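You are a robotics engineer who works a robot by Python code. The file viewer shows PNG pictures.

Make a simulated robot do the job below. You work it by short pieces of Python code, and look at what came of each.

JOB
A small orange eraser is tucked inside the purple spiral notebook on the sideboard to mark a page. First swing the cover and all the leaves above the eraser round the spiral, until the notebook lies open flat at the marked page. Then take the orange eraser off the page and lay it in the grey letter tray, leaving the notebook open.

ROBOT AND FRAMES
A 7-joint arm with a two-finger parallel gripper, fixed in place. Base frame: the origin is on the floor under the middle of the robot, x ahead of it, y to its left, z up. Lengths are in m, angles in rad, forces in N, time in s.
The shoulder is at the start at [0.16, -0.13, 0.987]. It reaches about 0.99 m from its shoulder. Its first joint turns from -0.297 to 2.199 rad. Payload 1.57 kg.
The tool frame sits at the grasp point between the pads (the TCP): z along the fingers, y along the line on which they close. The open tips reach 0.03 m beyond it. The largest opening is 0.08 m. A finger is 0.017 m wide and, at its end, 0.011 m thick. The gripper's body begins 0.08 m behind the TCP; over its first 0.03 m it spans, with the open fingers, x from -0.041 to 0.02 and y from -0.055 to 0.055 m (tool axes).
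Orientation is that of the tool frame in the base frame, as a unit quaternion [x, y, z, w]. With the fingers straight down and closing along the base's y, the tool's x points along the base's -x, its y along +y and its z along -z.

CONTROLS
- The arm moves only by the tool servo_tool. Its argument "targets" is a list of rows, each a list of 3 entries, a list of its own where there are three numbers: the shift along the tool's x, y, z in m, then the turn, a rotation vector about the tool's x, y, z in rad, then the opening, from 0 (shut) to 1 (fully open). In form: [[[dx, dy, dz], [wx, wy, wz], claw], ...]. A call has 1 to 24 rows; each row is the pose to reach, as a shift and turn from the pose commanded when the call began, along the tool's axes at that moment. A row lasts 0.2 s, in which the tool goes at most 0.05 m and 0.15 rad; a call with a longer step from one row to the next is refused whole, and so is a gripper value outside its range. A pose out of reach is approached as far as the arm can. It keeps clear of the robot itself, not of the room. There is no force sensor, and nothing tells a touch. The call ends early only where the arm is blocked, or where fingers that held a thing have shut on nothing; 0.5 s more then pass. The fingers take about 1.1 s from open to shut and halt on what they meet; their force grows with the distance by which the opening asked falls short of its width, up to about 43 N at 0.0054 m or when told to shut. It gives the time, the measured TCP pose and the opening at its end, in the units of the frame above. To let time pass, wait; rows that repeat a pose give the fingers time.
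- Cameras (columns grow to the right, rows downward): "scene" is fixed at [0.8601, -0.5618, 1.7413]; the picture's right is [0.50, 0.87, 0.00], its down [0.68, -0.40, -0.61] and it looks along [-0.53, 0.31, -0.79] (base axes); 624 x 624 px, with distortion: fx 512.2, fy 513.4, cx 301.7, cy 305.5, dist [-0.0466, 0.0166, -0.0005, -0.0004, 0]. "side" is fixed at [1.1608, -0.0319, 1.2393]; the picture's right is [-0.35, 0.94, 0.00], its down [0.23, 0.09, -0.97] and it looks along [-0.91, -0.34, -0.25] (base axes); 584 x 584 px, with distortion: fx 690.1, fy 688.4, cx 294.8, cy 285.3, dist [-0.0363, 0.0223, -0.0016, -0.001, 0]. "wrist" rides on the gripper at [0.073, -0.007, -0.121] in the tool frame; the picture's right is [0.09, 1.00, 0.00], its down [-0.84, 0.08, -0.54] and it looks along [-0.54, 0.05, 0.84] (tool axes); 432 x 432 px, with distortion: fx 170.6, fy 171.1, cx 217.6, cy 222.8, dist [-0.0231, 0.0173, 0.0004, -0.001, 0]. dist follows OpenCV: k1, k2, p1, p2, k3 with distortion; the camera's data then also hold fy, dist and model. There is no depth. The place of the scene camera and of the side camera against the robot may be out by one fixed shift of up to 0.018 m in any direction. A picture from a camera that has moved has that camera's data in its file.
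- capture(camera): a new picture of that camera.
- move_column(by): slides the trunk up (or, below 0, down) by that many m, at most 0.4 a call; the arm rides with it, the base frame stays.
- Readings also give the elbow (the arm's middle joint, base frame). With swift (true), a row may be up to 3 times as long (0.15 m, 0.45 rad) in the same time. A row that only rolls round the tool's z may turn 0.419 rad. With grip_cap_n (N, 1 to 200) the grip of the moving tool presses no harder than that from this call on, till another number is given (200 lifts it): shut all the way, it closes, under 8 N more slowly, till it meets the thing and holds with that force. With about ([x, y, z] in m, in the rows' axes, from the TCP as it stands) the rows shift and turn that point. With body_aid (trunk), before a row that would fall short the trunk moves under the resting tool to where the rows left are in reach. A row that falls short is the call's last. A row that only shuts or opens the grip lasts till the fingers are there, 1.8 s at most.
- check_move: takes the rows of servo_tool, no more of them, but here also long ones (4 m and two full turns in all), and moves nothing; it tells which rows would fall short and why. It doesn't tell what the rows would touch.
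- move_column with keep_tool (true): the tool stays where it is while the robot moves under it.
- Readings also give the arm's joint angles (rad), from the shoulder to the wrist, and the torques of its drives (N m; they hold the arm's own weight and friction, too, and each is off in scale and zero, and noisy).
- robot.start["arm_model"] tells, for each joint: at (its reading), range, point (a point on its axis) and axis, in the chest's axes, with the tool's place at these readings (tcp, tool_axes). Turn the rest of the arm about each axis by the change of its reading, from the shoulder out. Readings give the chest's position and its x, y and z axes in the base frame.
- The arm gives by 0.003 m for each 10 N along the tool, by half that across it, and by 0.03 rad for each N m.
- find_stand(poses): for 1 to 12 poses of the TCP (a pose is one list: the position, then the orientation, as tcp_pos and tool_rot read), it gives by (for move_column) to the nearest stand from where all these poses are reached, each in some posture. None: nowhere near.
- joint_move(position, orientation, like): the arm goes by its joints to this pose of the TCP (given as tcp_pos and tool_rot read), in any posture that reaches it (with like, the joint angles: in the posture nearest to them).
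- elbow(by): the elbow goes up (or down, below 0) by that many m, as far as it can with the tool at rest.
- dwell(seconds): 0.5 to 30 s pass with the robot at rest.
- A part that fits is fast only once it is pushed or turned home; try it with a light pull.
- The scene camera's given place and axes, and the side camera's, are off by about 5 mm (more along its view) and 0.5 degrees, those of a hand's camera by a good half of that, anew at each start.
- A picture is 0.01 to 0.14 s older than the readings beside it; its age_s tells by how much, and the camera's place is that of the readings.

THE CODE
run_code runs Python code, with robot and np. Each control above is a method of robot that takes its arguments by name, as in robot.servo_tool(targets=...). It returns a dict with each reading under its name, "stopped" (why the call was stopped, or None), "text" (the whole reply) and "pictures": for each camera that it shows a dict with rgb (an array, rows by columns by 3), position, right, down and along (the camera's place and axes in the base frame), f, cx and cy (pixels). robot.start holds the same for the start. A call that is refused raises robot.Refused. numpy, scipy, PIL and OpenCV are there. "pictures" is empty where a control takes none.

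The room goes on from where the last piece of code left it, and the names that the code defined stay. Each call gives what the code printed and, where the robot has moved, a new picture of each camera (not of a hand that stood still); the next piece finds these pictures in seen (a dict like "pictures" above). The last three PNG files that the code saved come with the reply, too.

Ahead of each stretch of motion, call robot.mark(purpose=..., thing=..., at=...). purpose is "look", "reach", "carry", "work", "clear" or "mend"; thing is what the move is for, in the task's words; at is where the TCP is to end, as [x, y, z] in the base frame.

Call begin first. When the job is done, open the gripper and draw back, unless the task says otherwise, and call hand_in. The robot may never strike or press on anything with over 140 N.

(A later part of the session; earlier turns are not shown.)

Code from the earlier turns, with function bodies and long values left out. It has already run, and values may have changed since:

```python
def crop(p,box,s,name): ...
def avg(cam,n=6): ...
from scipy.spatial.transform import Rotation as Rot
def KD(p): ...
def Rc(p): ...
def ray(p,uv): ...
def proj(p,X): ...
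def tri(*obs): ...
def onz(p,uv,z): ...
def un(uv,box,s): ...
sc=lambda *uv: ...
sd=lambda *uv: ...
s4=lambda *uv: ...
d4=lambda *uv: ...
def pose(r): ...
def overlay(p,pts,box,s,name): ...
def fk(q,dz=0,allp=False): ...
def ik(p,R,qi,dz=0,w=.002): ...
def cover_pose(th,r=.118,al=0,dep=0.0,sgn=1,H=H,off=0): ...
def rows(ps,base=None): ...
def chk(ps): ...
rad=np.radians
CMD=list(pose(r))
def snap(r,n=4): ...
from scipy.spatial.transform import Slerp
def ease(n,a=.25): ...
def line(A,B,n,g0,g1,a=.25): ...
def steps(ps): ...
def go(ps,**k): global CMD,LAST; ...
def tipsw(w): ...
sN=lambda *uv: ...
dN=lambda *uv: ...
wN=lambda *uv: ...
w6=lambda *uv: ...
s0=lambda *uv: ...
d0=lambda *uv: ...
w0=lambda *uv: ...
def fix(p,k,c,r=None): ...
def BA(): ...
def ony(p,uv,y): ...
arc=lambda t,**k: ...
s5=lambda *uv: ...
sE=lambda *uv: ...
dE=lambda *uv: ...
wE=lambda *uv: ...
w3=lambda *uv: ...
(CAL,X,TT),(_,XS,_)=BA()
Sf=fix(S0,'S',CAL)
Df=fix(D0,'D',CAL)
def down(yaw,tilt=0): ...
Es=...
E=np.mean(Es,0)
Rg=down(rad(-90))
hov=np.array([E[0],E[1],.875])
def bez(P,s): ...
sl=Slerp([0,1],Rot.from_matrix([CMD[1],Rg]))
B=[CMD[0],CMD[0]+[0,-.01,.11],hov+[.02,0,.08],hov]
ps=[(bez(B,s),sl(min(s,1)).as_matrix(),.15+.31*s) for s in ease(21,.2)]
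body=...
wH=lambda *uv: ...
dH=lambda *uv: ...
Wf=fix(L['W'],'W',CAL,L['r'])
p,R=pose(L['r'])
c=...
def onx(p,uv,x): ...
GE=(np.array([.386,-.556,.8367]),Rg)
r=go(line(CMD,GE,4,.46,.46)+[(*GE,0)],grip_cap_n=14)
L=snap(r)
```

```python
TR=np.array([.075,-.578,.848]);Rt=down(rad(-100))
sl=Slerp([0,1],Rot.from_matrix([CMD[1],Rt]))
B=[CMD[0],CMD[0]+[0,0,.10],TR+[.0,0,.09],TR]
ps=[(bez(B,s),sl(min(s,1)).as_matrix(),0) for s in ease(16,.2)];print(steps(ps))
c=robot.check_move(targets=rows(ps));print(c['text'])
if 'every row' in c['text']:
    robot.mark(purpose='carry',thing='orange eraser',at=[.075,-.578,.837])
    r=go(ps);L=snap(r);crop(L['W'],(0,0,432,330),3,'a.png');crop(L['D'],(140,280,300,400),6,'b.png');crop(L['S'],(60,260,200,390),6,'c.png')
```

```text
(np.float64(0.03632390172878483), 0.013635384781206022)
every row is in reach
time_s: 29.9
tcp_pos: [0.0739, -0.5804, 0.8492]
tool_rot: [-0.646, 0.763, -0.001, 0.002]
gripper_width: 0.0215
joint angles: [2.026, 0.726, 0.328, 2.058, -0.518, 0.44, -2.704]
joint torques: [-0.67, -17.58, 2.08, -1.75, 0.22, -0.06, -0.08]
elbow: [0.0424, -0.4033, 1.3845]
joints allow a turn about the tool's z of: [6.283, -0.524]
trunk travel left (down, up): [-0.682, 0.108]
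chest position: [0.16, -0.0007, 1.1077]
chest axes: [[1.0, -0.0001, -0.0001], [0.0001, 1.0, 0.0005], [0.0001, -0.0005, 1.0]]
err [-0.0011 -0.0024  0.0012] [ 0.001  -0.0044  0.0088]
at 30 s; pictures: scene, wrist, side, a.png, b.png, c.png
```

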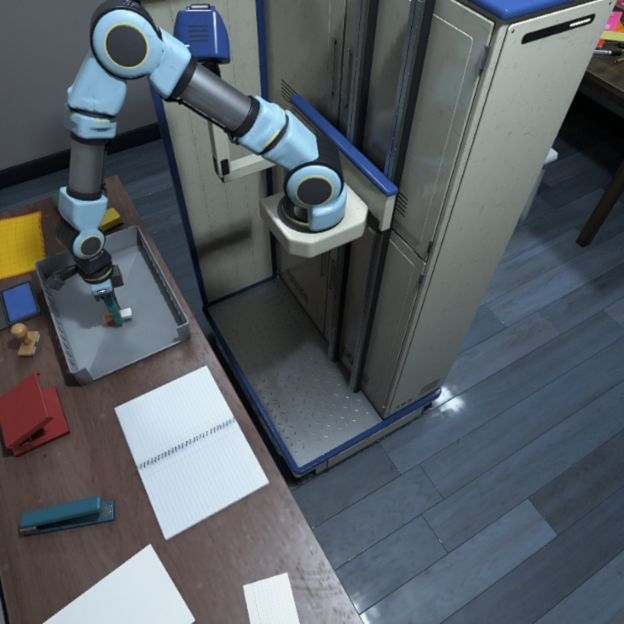

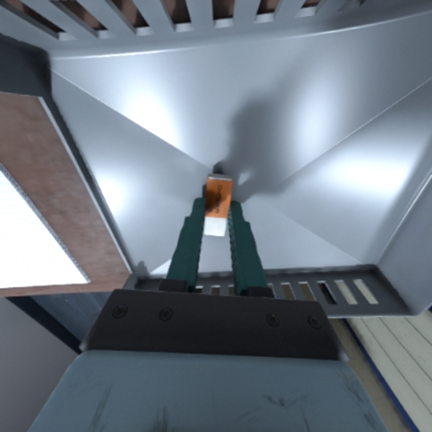

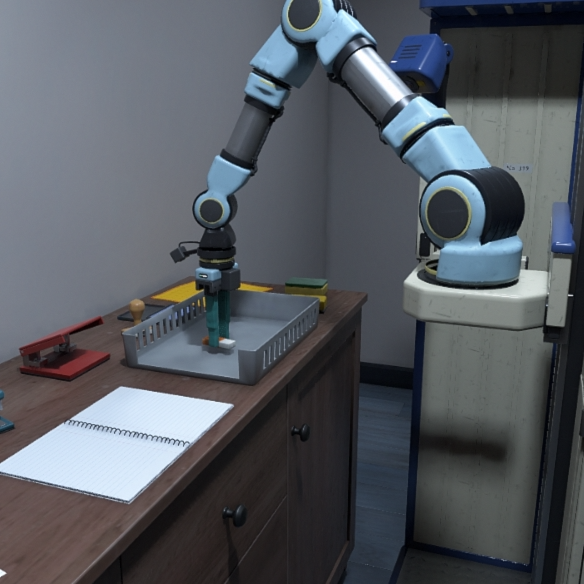

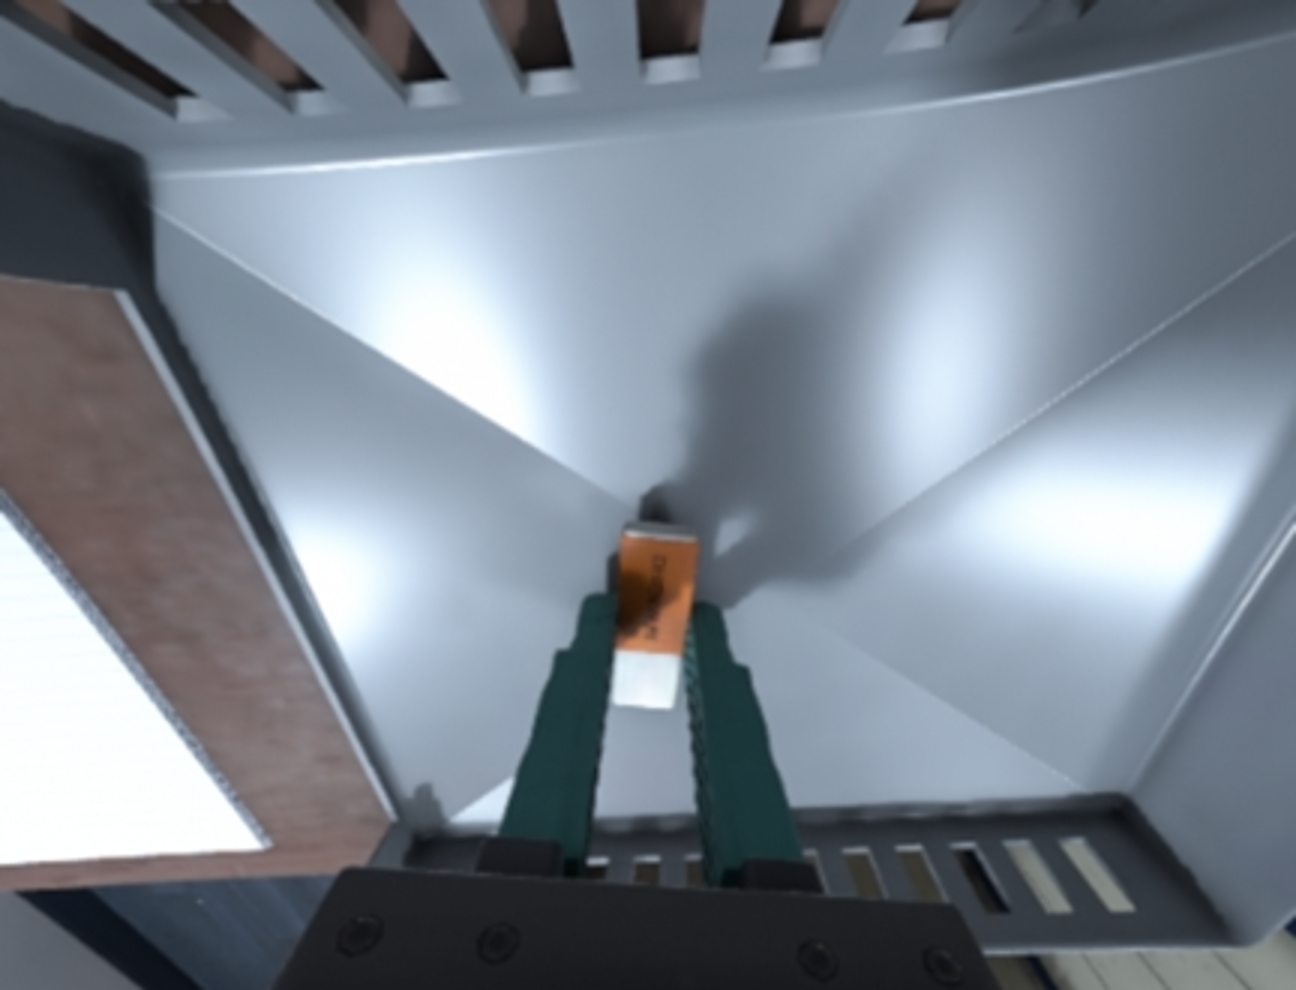

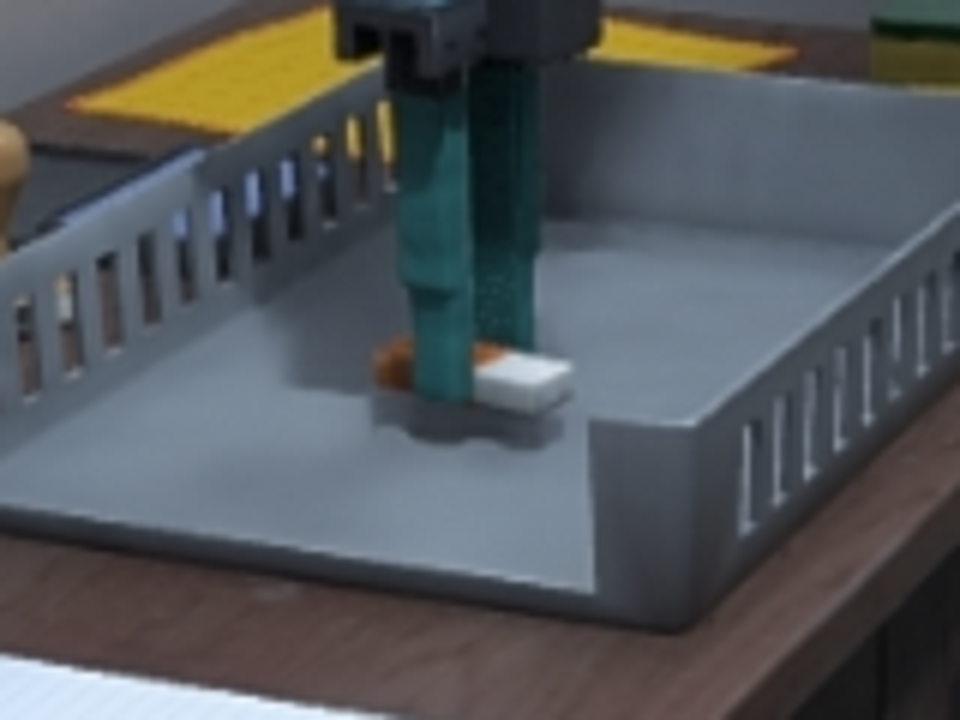

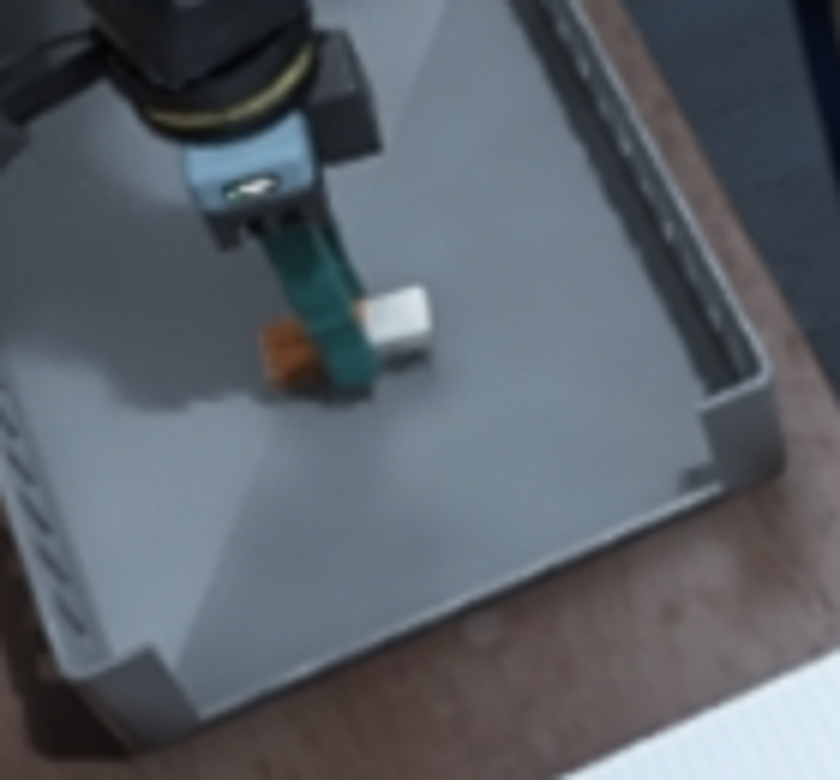

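```python
PL=(np.array([.075,-.578,.8352]),Rt)
robot.mark(purpose='carry',thing='orange eraser',at=PL[0].tolist())
r=go(line(CMD,PL,3,0,0))
up=np.array([.11,-.56,.98])
robot.mark(purpose='clear',thing='orange eraser',at=up.tolist())
r=go([(*CMD,.55)])
if r['gripper_width']>.035:
    B=[CMD[0],CMD[0]+[0,0,.06],up-[.02,.01,.04],up]
    r=go([(bez(B,s),Rt,.55+.45*s) for s in ease(7)])
L=snap(r);crop(L['W'],(0,0,432,330),2,'a.png');crop(L['D'],(0,260,340,520),3,'b.png');crop(L['S'],(0,200,320,560),3,'c.png')
```

```text
time_s: 30.7
tcp_pos: [0.0731, -0.5823, 0.8372]
tool_rot: [-0.646, 0.763, -0.001, 0.001]
gripper_width: 0.0215
joint angles: [2.012, 0.752, 0.309, 2.053, -0.534, 0.415, -2.691]
joint torques: [-0.26, -14.6, 0.5, -1.53, 0.13, -0.32, 0.01]
elbow: [0.0411, -0.41, 1.3757]
joints allow a turn about the tool's z of: [6.283, -0.524]
trunk travel left (down, up): [-0.682, 0.108]
chest position: [0.16, -0.0005, 1.1079]
chest axes: [[1.0, 0.0, -0.0001], [0.0, 1.0, 0.0003], [0.0001, -0.0003, 1.0]]
err [-0.0019 -0.0043  0.002 ] [-0.0002 -0.0028  0.0088]
time_s: 31.5
tcp_pos: [0.0738, -0.5815, 0.8357]
tool_rot: [-0.642, 0.766, 0.001, 0.003]
gripper_width: 0.0446
joint angles: [2.007, 0.756, 0.304, 2.051, -0.532, 0.414, -2.684]
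joint torques: [0.04, -17.94, 2.23, -1.9, 0.32, -0.15, -0.06]
elbow: [0.0425, -0.412, 1.3735]
joints allow a turn about the tool's z of: [6.283, -0.524]
trunk travel left (down, up): [-0.682, 0.108]
chest position: [0.16, -0.0007, 1.1077]
chest axes: [[1.0, 0.0, -0.0001], [0.0, 1.0, 0.0005], [0.0001, -0.0005, 1.0]]
err [-0.0012 -0.0035  0.0005] [ 0.0054 -0.0033 -0.0012]
time_s: 33.4
tcp_pos: [0.109, -0.5634, 0.9818]
tool_rot: [-0.644, 0.765, 0.0, 0.003]
gripper_width: 0.0779
joint angles: [2.026, 0.412, 0.405, 2.098, -0.248, 0.681, -2.857]
joint torques: [-0.42, -13.72, 1.59, -4.35, 0.33, 0.0, -0.07]
elbow: [0.0901, -0.3087, 1.4587]
joints allow a turn about the tool's z of: [6.283, -0.175]
trunk travel left (down, up): [-0.682, 0.108]
chest position: [0.16, -0.0006, 1.1076]
chest axes: [[1.0, 0.0, -0.0001], [0.0, 1.0, 0.0003], [0.0001, -0.0003, 1.0]]
err [-0.001  -0.0034  0.0018] [ 0.0039 -0.0046  0.0032]
at 33 s; pictures: scene, wrist, side, a.png, b.png, c.png
```

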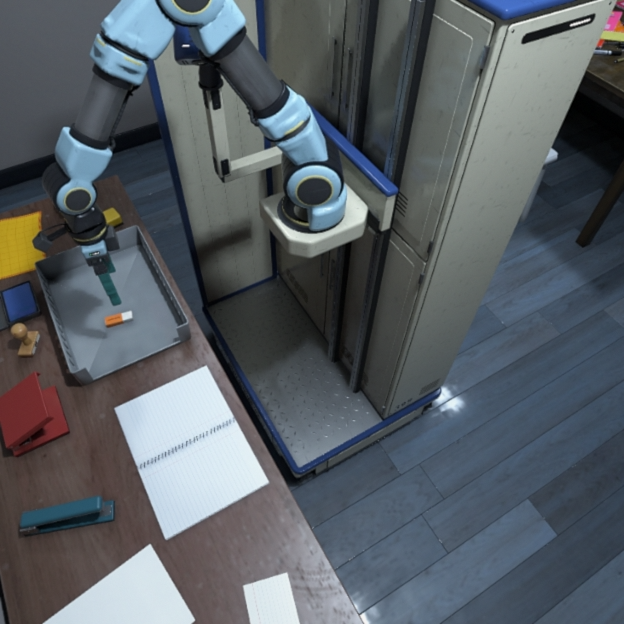

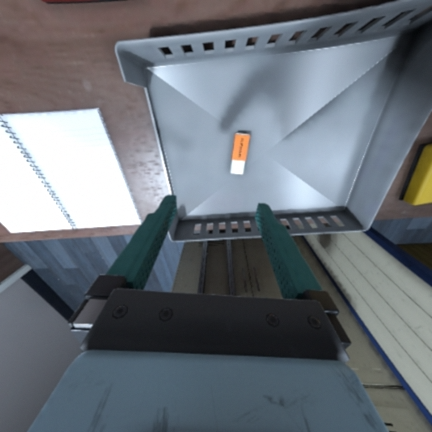

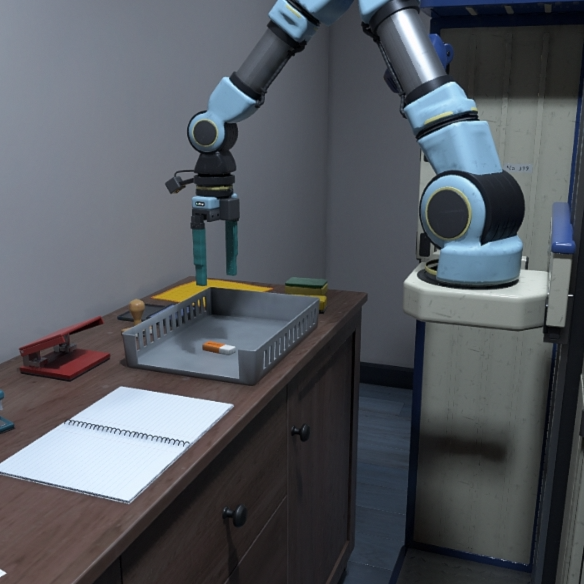

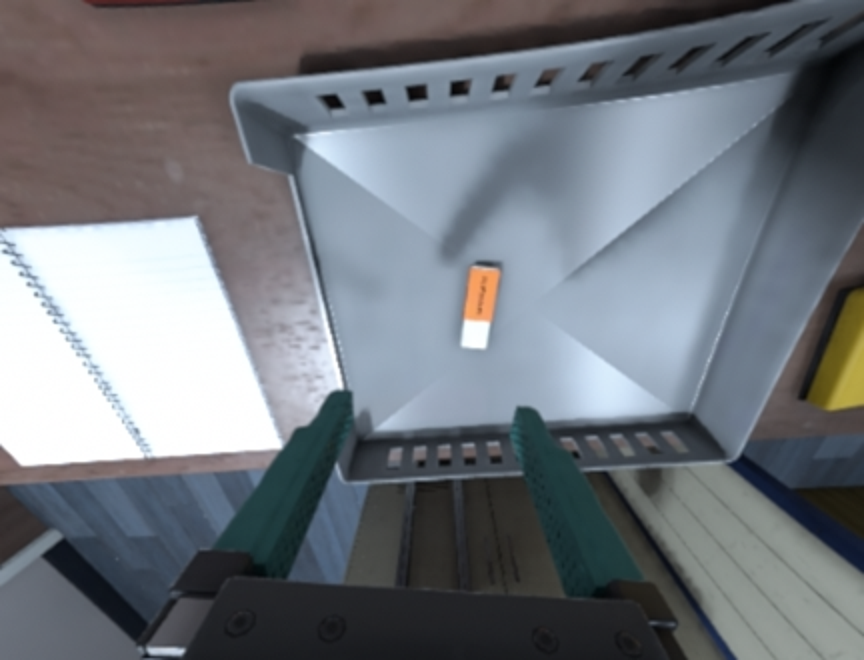

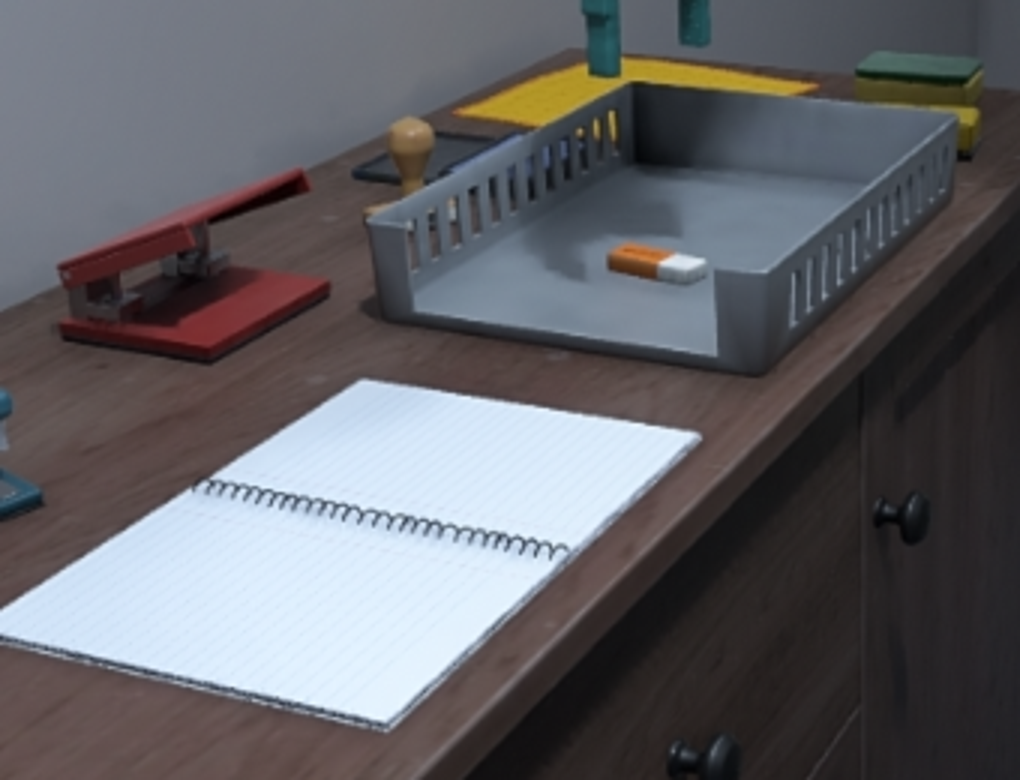

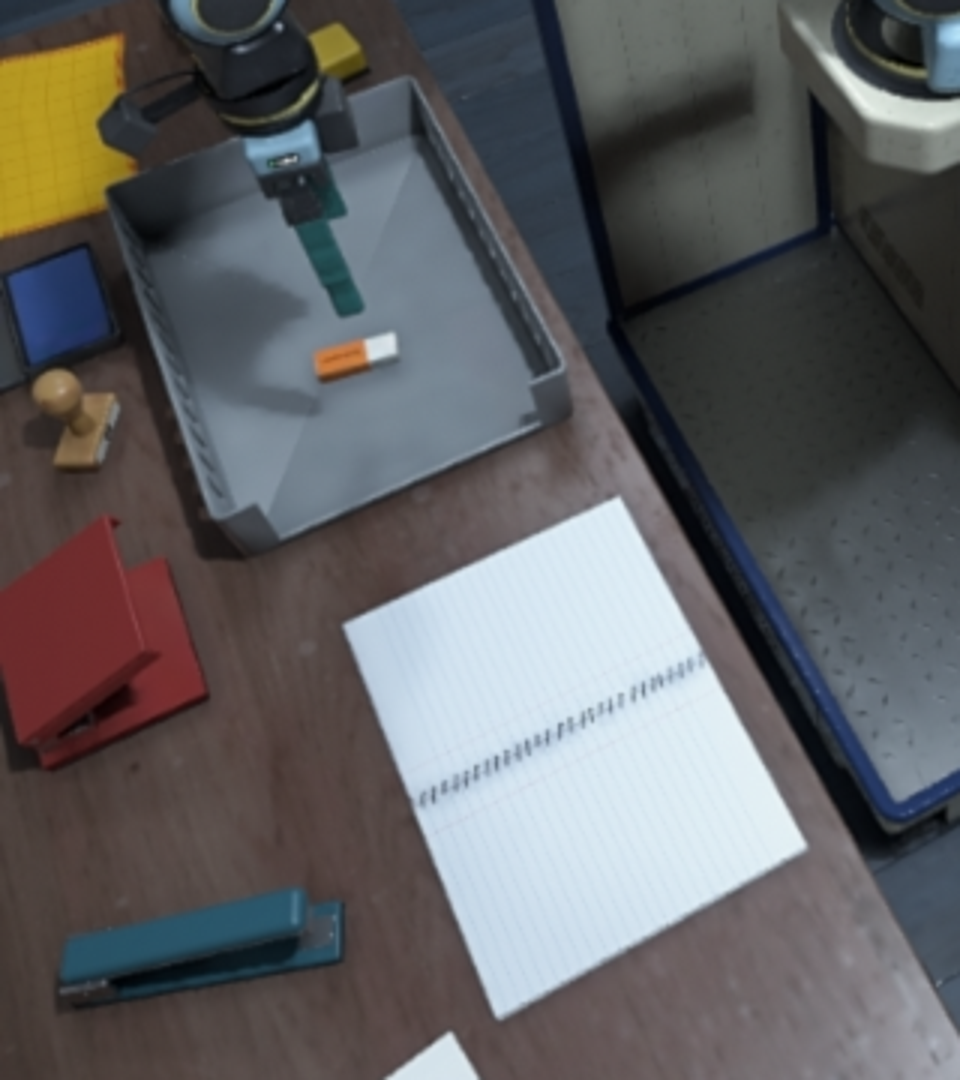

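Request:
hand_in()

```text
Handed in.
```

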